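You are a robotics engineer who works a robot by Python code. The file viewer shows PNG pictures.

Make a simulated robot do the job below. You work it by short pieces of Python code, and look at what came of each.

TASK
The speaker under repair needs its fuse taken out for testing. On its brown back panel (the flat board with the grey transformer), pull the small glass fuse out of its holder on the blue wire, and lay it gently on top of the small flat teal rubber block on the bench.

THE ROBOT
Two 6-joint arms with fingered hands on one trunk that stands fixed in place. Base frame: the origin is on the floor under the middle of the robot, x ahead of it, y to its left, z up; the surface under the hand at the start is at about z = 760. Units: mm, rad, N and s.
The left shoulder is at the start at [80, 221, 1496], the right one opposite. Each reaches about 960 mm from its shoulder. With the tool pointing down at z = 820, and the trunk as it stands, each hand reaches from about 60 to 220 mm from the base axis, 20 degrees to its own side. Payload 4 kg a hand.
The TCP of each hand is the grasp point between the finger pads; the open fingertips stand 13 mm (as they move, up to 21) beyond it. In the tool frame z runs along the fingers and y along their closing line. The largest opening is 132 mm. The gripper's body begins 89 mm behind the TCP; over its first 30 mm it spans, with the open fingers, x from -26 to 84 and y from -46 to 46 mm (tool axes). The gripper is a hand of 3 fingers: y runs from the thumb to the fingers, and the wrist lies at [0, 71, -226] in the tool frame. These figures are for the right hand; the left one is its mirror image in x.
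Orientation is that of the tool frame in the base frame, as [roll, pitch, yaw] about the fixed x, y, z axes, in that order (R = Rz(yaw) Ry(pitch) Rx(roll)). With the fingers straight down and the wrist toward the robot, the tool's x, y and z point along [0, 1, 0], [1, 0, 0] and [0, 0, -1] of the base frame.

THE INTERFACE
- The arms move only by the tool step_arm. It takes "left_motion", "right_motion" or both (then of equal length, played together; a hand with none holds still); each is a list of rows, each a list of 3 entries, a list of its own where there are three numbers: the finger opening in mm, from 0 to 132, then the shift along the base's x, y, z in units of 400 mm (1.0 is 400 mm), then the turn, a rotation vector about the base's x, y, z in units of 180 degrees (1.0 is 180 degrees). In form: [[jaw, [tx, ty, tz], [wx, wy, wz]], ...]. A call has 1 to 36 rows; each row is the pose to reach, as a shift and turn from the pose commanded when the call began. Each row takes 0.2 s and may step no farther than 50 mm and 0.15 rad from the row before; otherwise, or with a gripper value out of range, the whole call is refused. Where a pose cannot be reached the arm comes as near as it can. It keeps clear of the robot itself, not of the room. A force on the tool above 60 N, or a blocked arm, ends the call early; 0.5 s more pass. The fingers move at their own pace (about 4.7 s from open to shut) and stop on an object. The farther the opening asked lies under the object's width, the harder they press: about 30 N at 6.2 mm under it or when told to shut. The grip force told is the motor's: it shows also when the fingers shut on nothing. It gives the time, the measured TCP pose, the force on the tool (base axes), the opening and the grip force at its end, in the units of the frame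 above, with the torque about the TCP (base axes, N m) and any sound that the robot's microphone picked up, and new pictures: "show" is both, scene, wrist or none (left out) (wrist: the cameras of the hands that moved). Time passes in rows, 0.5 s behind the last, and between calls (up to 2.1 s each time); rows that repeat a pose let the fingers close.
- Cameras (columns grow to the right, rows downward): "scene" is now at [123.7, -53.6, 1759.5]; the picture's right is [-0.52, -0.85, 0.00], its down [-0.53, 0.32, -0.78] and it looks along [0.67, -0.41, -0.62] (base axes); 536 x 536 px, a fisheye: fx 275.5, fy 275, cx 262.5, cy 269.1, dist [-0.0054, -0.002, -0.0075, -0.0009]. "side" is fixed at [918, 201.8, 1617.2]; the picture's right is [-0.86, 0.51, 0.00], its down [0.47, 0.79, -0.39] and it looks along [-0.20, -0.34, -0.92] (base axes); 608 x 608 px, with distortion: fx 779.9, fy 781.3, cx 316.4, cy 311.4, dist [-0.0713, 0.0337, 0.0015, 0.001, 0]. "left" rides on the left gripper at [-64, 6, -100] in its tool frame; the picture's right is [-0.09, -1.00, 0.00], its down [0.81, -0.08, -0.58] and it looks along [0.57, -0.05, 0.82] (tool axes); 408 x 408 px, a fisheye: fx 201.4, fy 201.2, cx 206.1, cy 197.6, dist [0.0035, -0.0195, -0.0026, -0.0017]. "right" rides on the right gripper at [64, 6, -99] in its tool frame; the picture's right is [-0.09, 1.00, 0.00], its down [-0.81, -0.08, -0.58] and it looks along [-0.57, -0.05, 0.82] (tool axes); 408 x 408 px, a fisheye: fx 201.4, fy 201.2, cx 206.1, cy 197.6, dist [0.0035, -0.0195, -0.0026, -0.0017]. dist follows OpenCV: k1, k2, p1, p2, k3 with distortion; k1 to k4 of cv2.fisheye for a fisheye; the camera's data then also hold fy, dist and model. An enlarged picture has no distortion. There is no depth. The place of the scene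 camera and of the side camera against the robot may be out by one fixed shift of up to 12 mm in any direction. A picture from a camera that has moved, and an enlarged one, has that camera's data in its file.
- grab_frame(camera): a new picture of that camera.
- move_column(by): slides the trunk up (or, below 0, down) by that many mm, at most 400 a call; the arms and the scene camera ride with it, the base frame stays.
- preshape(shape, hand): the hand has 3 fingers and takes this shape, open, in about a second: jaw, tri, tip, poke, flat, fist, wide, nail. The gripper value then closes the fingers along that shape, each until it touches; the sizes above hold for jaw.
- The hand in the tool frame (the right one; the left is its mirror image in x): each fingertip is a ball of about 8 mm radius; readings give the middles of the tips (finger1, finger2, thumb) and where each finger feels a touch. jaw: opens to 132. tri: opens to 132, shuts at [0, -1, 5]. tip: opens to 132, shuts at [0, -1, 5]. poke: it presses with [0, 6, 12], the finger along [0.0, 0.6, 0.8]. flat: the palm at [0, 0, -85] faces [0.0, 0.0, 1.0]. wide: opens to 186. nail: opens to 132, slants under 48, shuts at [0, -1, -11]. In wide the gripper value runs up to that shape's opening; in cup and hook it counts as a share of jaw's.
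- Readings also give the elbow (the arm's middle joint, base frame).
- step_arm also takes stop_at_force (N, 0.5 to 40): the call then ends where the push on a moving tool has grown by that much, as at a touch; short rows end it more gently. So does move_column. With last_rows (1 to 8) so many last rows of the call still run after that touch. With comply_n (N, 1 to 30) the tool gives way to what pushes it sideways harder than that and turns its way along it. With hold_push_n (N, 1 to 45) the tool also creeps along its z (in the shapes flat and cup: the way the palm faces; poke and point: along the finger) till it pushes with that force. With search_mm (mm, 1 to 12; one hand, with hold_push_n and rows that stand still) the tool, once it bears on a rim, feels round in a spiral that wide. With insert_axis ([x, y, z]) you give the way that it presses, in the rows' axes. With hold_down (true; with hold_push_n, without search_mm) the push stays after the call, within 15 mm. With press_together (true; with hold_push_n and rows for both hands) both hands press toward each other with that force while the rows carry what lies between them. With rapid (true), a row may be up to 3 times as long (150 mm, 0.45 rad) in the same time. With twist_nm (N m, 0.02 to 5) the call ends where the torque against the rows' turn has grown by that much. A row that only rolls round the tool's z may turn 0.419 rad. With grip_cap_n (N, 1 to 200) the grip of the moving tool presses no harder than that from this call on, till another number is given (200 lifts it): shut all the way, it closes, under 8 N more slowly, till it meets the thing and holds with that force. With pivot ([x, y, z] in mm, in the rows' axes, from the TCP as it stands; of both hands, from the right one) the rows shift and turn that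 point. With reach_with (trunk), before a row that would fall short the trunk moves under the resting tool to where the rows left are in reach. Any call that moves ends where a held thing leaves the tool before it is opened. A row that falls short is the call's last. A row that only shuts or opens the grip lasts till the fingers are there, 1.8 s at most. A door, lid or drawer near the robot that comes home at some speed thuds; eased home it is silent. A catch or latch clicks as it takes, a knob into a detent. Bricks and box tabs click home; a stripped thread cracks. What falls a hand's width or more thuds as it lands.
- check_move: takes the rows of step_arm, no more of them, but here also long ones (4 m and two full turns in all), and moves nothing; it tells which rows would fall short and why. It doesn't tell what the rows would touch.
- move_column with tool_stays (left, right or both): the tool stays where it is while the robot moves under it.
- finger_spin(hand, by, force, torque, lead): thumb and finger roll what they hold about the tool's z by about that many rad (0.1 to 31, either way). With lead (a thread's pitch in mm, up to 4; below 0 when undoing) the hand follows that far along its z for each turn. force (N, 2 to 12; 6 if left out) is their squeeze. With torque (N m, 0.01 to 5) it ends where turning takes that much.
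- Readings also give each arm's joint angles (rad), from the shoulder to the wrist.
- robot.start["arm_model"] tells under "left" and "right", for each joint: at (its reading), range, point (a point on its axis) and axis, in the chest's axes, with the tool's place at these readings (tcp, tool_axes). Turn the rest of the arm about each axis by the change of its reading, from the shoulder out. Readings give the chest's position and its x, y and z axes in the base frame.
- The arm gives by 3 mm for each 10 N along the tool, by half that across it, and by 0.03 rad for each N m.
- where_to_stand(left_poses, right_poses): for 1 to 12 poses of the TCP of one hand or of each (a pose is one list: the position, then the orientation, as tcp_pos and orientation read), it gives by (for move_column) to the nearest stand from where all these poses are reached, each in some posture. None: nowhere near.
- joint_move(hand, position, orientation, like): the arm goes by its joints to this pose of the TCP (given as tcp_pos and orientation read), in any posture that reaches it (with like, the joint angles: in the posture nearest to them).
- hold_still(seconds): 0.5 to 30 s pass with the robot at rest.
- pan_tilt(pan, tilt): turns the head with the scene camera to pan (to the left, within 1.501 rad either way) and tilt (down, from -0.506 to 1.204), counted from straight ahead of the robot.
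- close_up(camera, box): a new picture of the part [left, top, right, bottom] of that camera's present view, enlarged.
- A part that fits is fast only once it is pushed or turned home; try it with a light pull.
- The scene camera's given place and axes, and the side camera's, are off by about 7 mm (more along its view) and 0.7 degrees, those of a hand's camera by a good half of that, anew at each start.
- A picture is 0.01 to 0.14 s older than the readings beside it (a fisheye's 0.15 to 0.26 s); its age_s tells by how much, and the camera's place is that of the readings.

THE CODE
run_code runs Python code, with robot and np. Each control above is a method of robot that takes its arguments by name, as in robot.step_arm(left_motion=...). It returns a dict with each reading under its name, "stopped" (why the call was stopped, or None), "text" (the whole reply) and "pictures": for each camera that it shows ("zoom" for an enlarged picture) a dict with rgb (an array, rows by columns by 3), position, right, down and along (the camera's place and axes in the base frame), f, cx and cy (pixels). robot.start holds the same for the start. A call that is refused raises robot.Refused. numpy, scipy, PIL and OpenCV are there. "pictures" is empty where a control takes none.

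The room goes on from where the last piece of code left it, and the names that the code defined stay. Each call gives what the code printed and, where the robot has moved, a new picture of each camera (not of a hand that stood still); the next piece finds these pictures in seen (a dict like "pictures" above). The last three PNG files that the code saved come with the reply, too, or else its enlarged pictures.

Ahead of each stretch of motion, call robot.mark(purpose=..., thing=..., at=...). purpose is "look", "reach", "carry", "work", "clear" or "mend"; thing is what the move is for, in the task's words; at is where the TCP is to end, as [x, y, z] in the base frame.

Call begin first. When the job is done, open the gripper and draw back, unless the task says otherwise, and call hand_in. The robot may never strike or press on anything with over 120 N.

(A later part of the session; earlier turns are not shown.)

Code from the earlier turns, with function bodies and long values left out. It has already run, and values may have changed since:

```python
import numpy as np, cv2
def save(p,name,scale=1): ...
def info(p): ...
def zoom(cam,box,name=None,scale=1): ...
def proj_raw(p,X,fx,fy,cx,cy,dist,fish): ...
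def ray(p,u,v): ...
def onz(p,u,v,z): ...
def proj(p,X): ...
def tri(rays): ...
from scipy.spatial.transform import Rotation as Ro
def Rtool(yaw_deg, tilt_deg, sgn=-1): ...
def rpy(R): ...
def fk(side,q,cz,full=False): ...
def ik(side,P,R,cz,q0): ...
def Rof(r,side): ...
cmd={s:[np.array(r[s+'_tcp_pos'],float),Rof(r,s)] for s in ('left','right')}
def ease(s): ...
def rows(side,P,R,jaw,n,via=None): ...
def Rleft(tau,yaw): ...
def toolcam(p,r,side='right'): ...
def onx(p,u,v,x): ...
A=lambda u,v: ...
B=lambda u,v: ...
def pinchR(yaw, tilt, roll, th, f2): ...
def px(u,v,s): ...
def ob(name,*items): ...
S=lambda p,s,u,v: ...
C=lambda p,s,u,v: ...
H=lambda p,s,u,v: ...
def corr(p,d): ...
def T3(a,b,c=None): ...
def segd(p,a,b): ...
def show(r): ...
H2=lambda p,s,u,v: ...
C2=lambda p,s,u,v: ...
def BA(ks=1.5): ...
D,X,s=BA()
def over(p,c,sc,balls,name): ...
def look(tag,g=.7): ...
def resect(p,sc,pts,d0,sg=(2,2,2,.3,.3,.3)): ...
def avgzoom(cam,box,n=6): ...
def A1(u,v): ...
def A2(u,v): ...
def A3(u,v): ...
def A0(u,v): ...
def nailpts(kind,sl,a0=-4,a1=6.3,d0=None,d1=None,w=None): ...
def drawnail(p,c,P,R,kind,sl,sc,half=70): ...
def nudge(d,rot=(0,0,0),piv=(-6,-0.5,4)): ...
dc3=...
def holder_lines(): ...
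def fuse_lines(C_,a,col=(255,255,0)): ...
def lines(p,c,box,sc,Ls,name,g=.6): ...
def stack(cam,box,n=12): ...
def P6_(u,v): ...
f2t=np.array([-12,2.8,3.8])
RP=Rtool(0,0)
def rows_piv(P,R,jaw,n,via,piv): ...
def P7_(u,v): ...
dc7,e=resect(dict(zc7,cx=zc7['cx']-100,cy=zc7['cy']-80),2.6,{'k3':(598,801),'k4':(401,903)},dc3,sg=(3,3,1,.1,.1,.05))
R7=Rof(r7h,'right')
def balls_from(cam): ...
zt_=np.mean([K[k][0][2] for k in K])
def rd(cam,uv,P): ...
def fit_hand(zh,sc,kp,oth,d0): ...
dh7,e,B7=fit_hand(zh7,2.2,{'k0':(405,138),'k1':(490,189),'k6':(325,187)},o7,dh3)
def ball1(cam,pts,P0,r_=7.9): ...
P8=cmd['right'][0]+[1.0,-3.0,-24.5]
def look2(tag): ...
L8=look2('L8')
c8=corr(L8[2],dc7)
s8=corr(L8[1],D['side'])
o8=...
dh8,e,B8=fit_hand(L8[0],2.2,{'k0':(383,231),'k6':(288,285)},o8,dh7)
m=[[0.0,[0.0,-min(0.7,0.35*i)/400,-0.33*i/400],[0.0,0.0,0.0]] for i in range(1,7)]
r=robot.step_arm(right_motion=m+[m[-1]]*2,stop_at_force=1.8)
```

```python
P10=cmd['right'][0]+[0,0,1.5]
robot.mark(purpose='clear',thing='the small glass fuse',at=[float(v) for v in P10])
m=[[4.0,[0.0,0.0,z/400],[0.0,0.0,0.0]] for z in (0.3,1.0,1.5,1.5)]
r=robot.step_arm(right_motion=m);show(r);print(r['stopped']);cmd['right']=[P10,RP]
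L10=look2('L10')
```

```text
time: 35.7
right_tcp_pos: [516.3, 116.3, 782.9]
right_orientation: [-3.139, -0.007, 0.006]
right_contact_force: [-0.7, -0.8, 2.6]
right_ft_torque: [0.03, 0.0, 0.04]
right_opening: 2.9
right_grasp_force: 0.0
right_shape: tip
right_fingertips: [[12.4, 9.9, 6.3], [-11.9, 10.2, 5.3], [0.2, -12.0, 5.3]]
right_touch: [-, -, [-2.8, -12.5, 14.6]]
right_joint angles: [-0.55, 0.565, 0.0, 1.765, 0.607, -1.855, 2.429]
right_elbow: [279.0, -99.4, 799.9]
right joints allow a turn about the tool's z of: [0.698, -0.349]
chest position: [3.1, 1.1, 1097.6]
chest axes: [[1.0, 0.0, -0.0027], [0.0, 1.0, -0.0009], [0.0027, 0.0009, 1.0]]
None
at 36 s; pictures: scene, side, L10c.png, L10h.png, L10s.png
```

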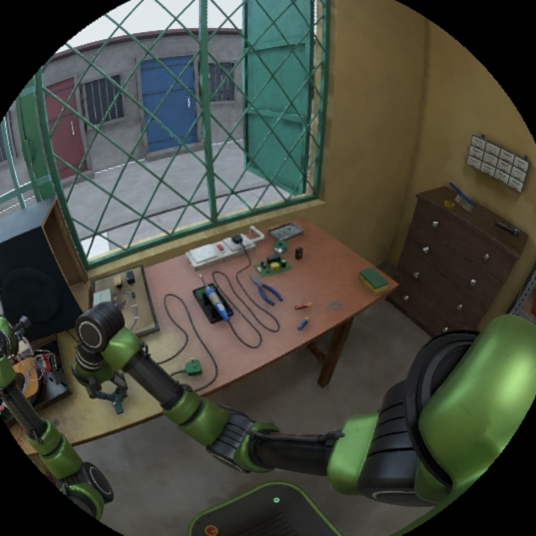

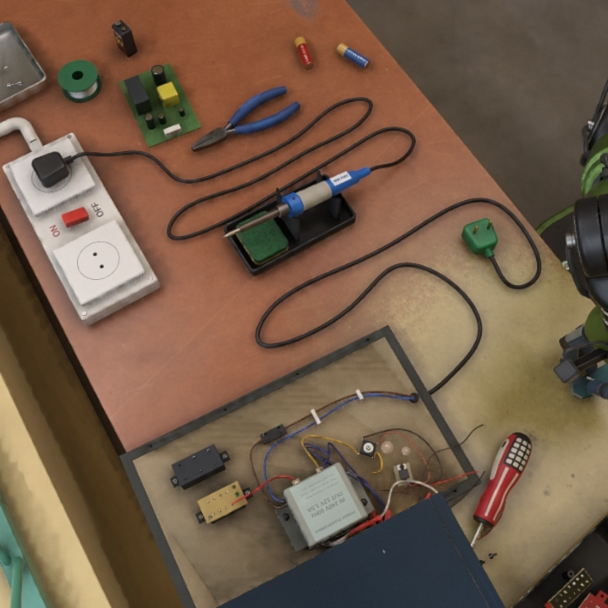

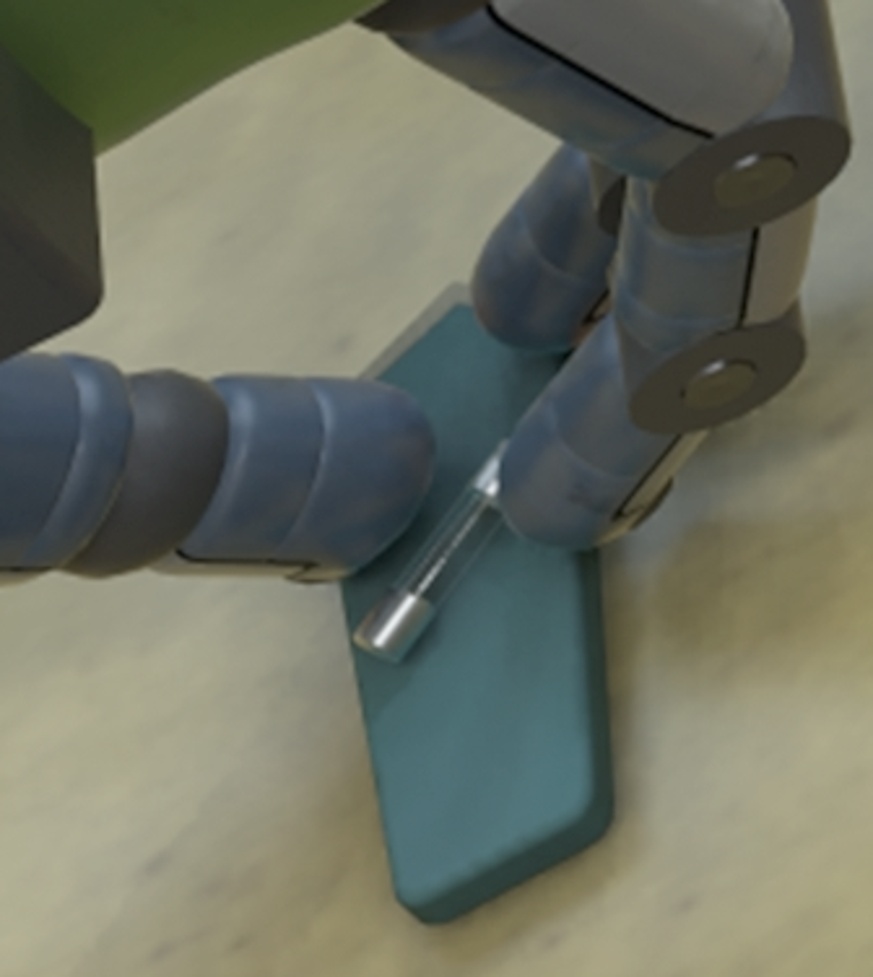

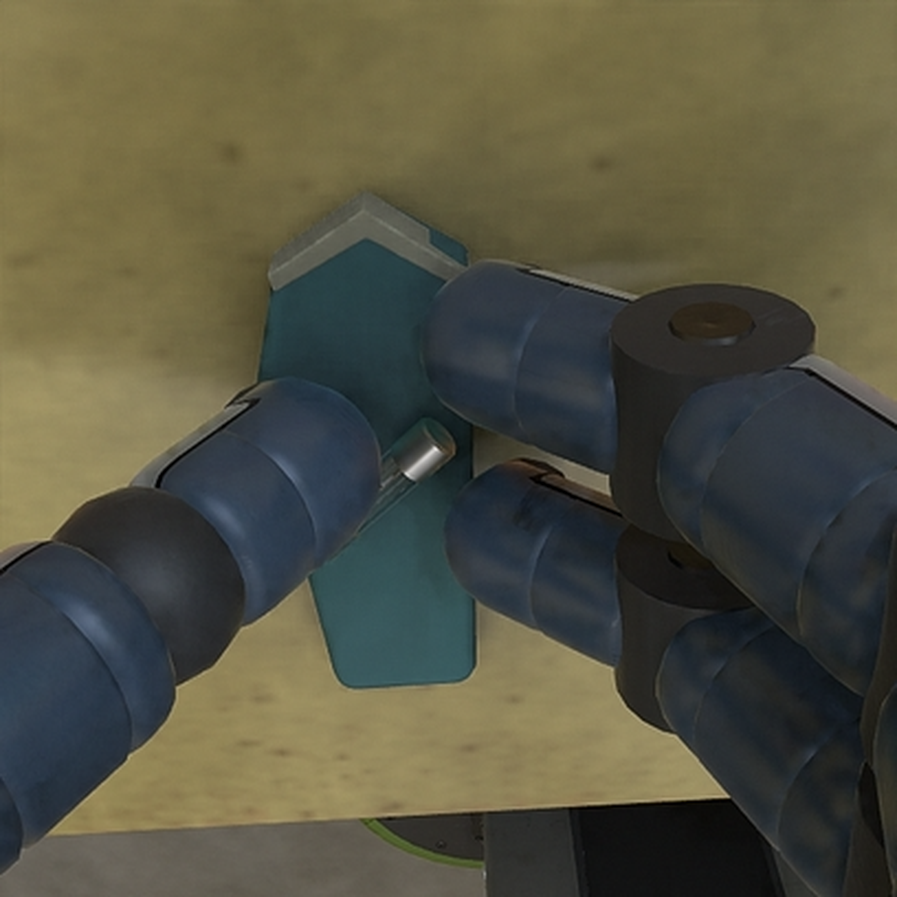

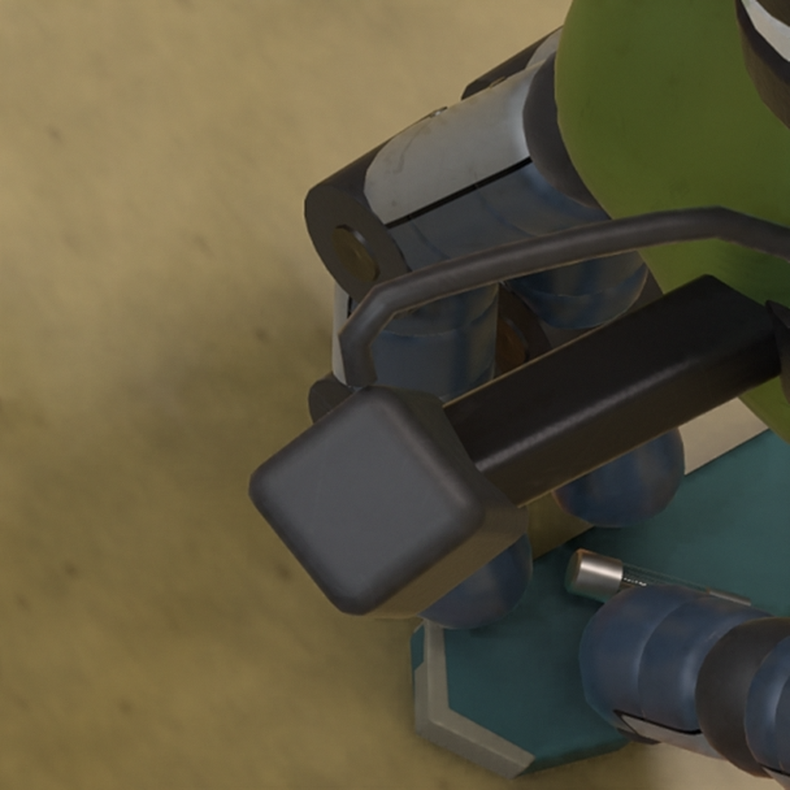

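```python
PE=np.array([545,70,900.]);RE=Rtool(0,22)
P0,R0_=cmd['right'];w=Ro.from_matrix(RE@R0_.T).as_rotvec();m=[];n=16
for i in range(1,n+1):
    s=ease(i/n);c=[P0,P0+[0,0,40],P0+[0,0,90],PE]
    while len(c)>1: c=[c[k]*(1-s)+c[k+1]*s for k in range(len(c)-1)]
    d=c[0]-P0;m.append([4.0 if d[2]<30 else 80.0,[float(x) for x in d/400],[float(x) for x in w*s**1.6/np.pi]])
c=robot.check_move(right_motion=m);print(c['text'])
assert 'every row is in reach' in c['text']
robot.mark(purpose='clear',thing='the small glass fuse',at=[float(v) for v in PE])
r=robot.step_arm(right_motion=m);show(r);print(r['stopped']);cmd['right']=[PE,RE]
zcE=avgzoom('scene',[102,384,130,412],4);lines(zcE,dc3,(100,80,436,456),2.6,[],'Ec.png',.75)
zsE=zoom('side',[548,345,608,405],'Es.png',1.3)
zpE=zoom('side',[200,325,480,605],'Ep.png',1.5)
```

```text
every row is in reach
right fingertips at the last pose, as now bent (base frame): [[557.0, 60.0, 898.0], [535.0, 60.0, 890.0], [546.0, 82.0, 895.0]]
time: 39.3
right_tcp_pos: [543.8, 69.2, 898.6]
right_orientation: [3.14, -0.381, 0.005]
right_contact_force: [-0.7, -0.6, 0.0]
right_ft_torque: [0.01, 0.01, -0.02]
right_opening: 80.0
right_grasp_force: 0.1
right_shape: tip
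right_fingertips: [[12.6, 47.7, 4.9], [-11.9, 46.9, 4.7], [0.0, -49.9, 3.8]]
right_joint angles: [-0.525, 0.635, 0.0, 2.056, 0.468, -1.974, 2.299]
right_elbow: [297.4, -95.9, 820.5]
right joints allow a turn about the tool's z of: [0.873, 0.0]
chest position: [3.4, 1.1, 1097.5]
chest axes: [[1.0, 0.0, -0.0029], [0.0, 1.0, -0.0009], [0.0029, 0.0009, 1.0]]
None
at 39 s; pictures: scene, right, side, Ec.png, Es.png, Ep.png
```

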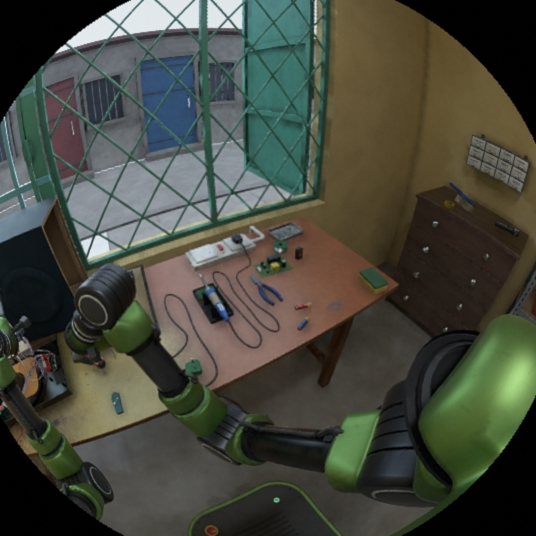

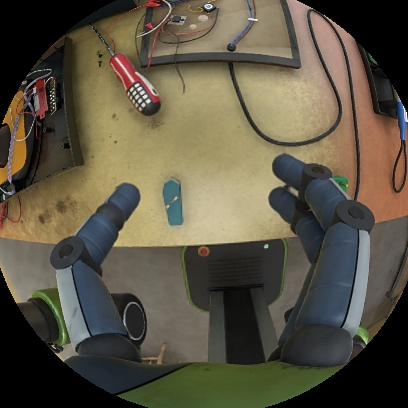

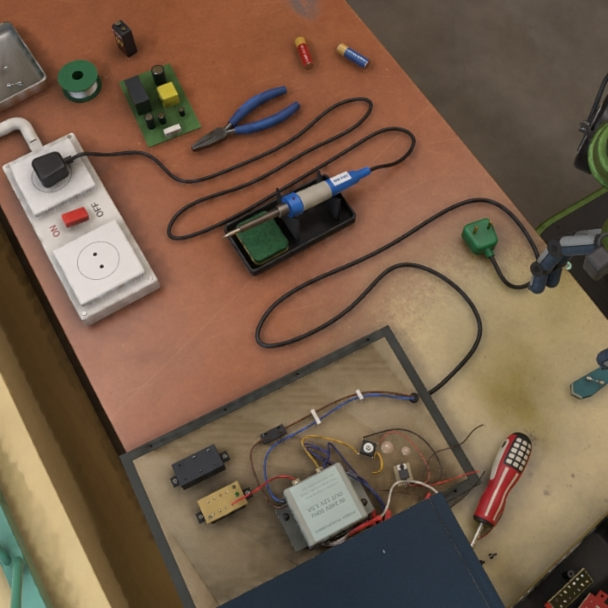

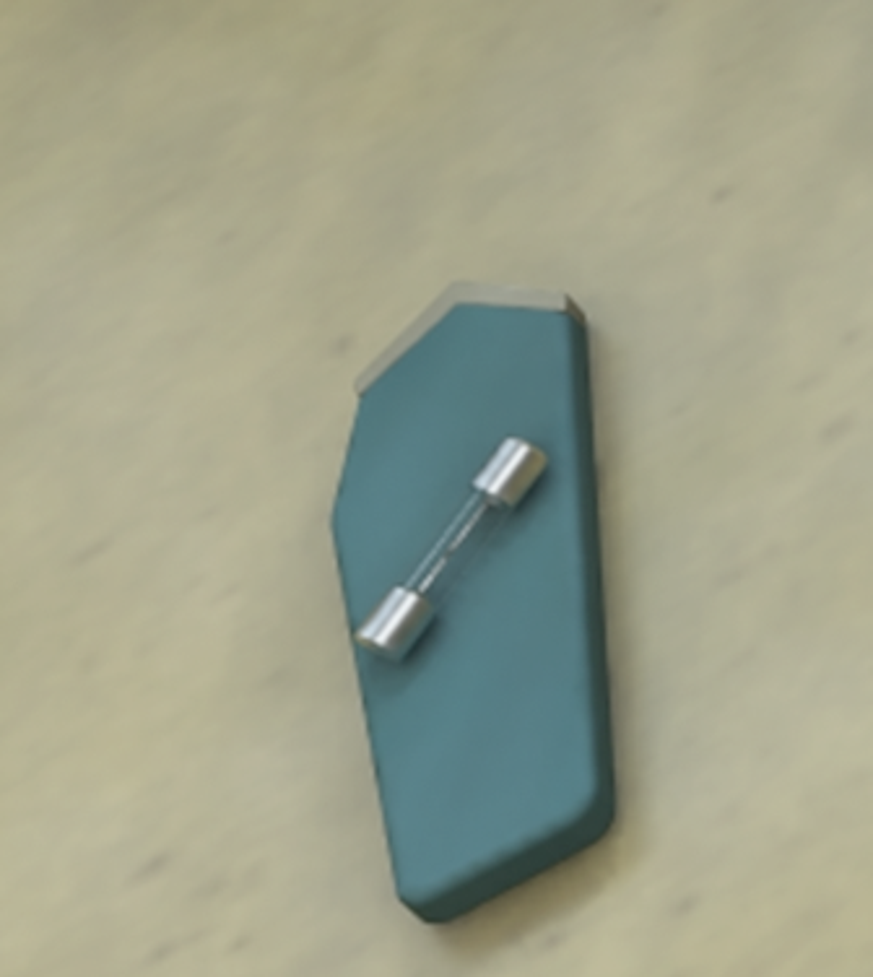

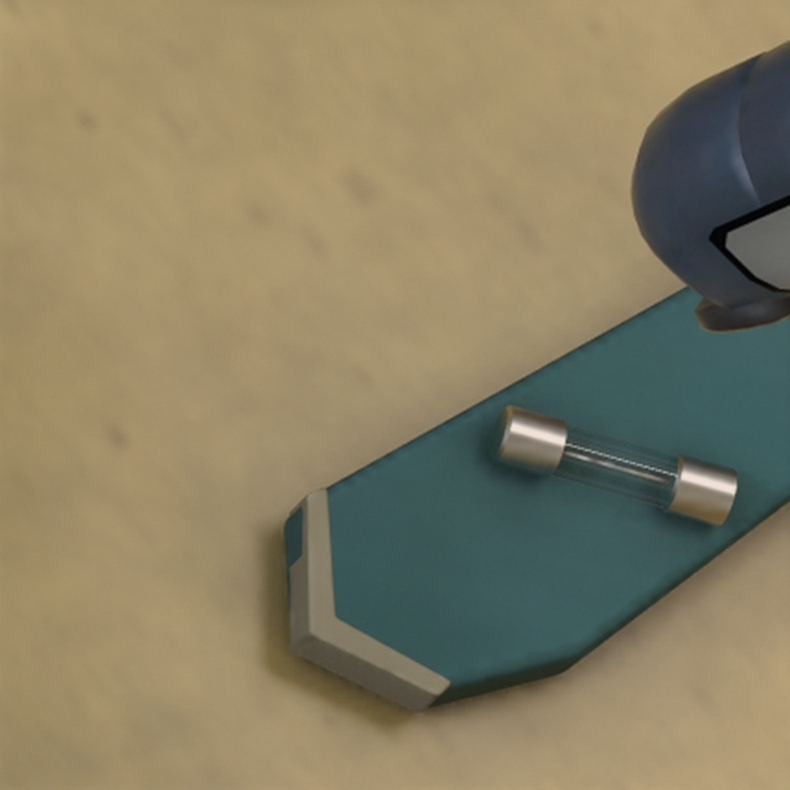

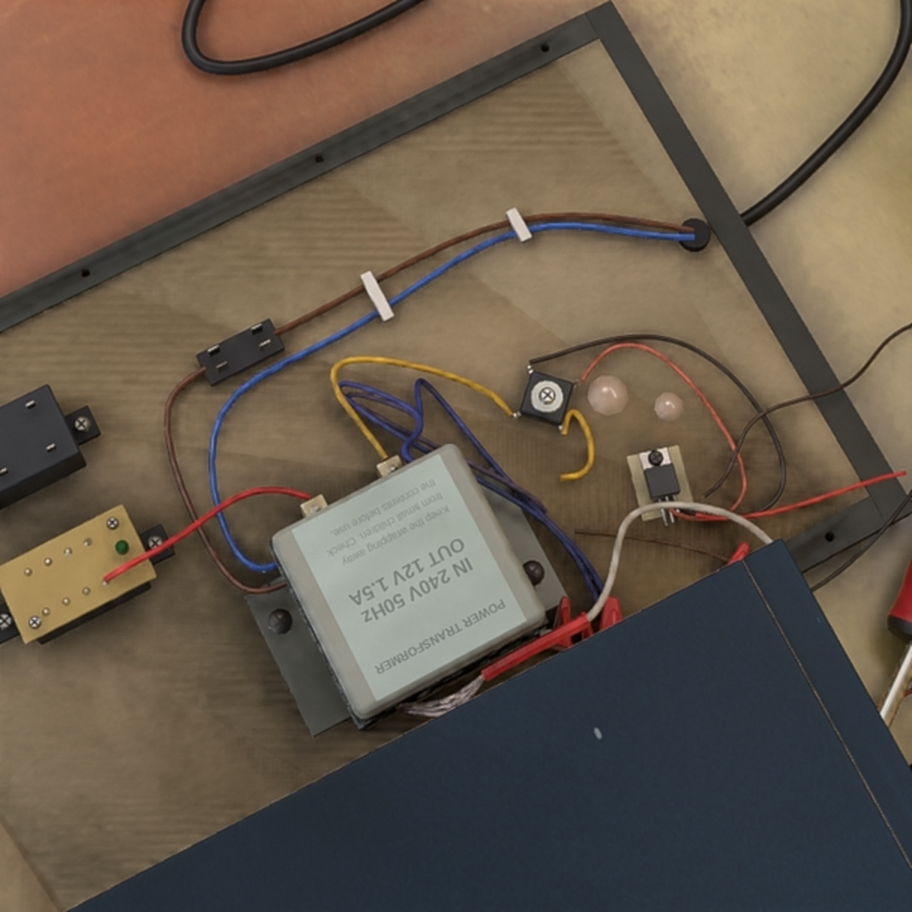

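Request:
hand_in()

```text
Handed in.
```

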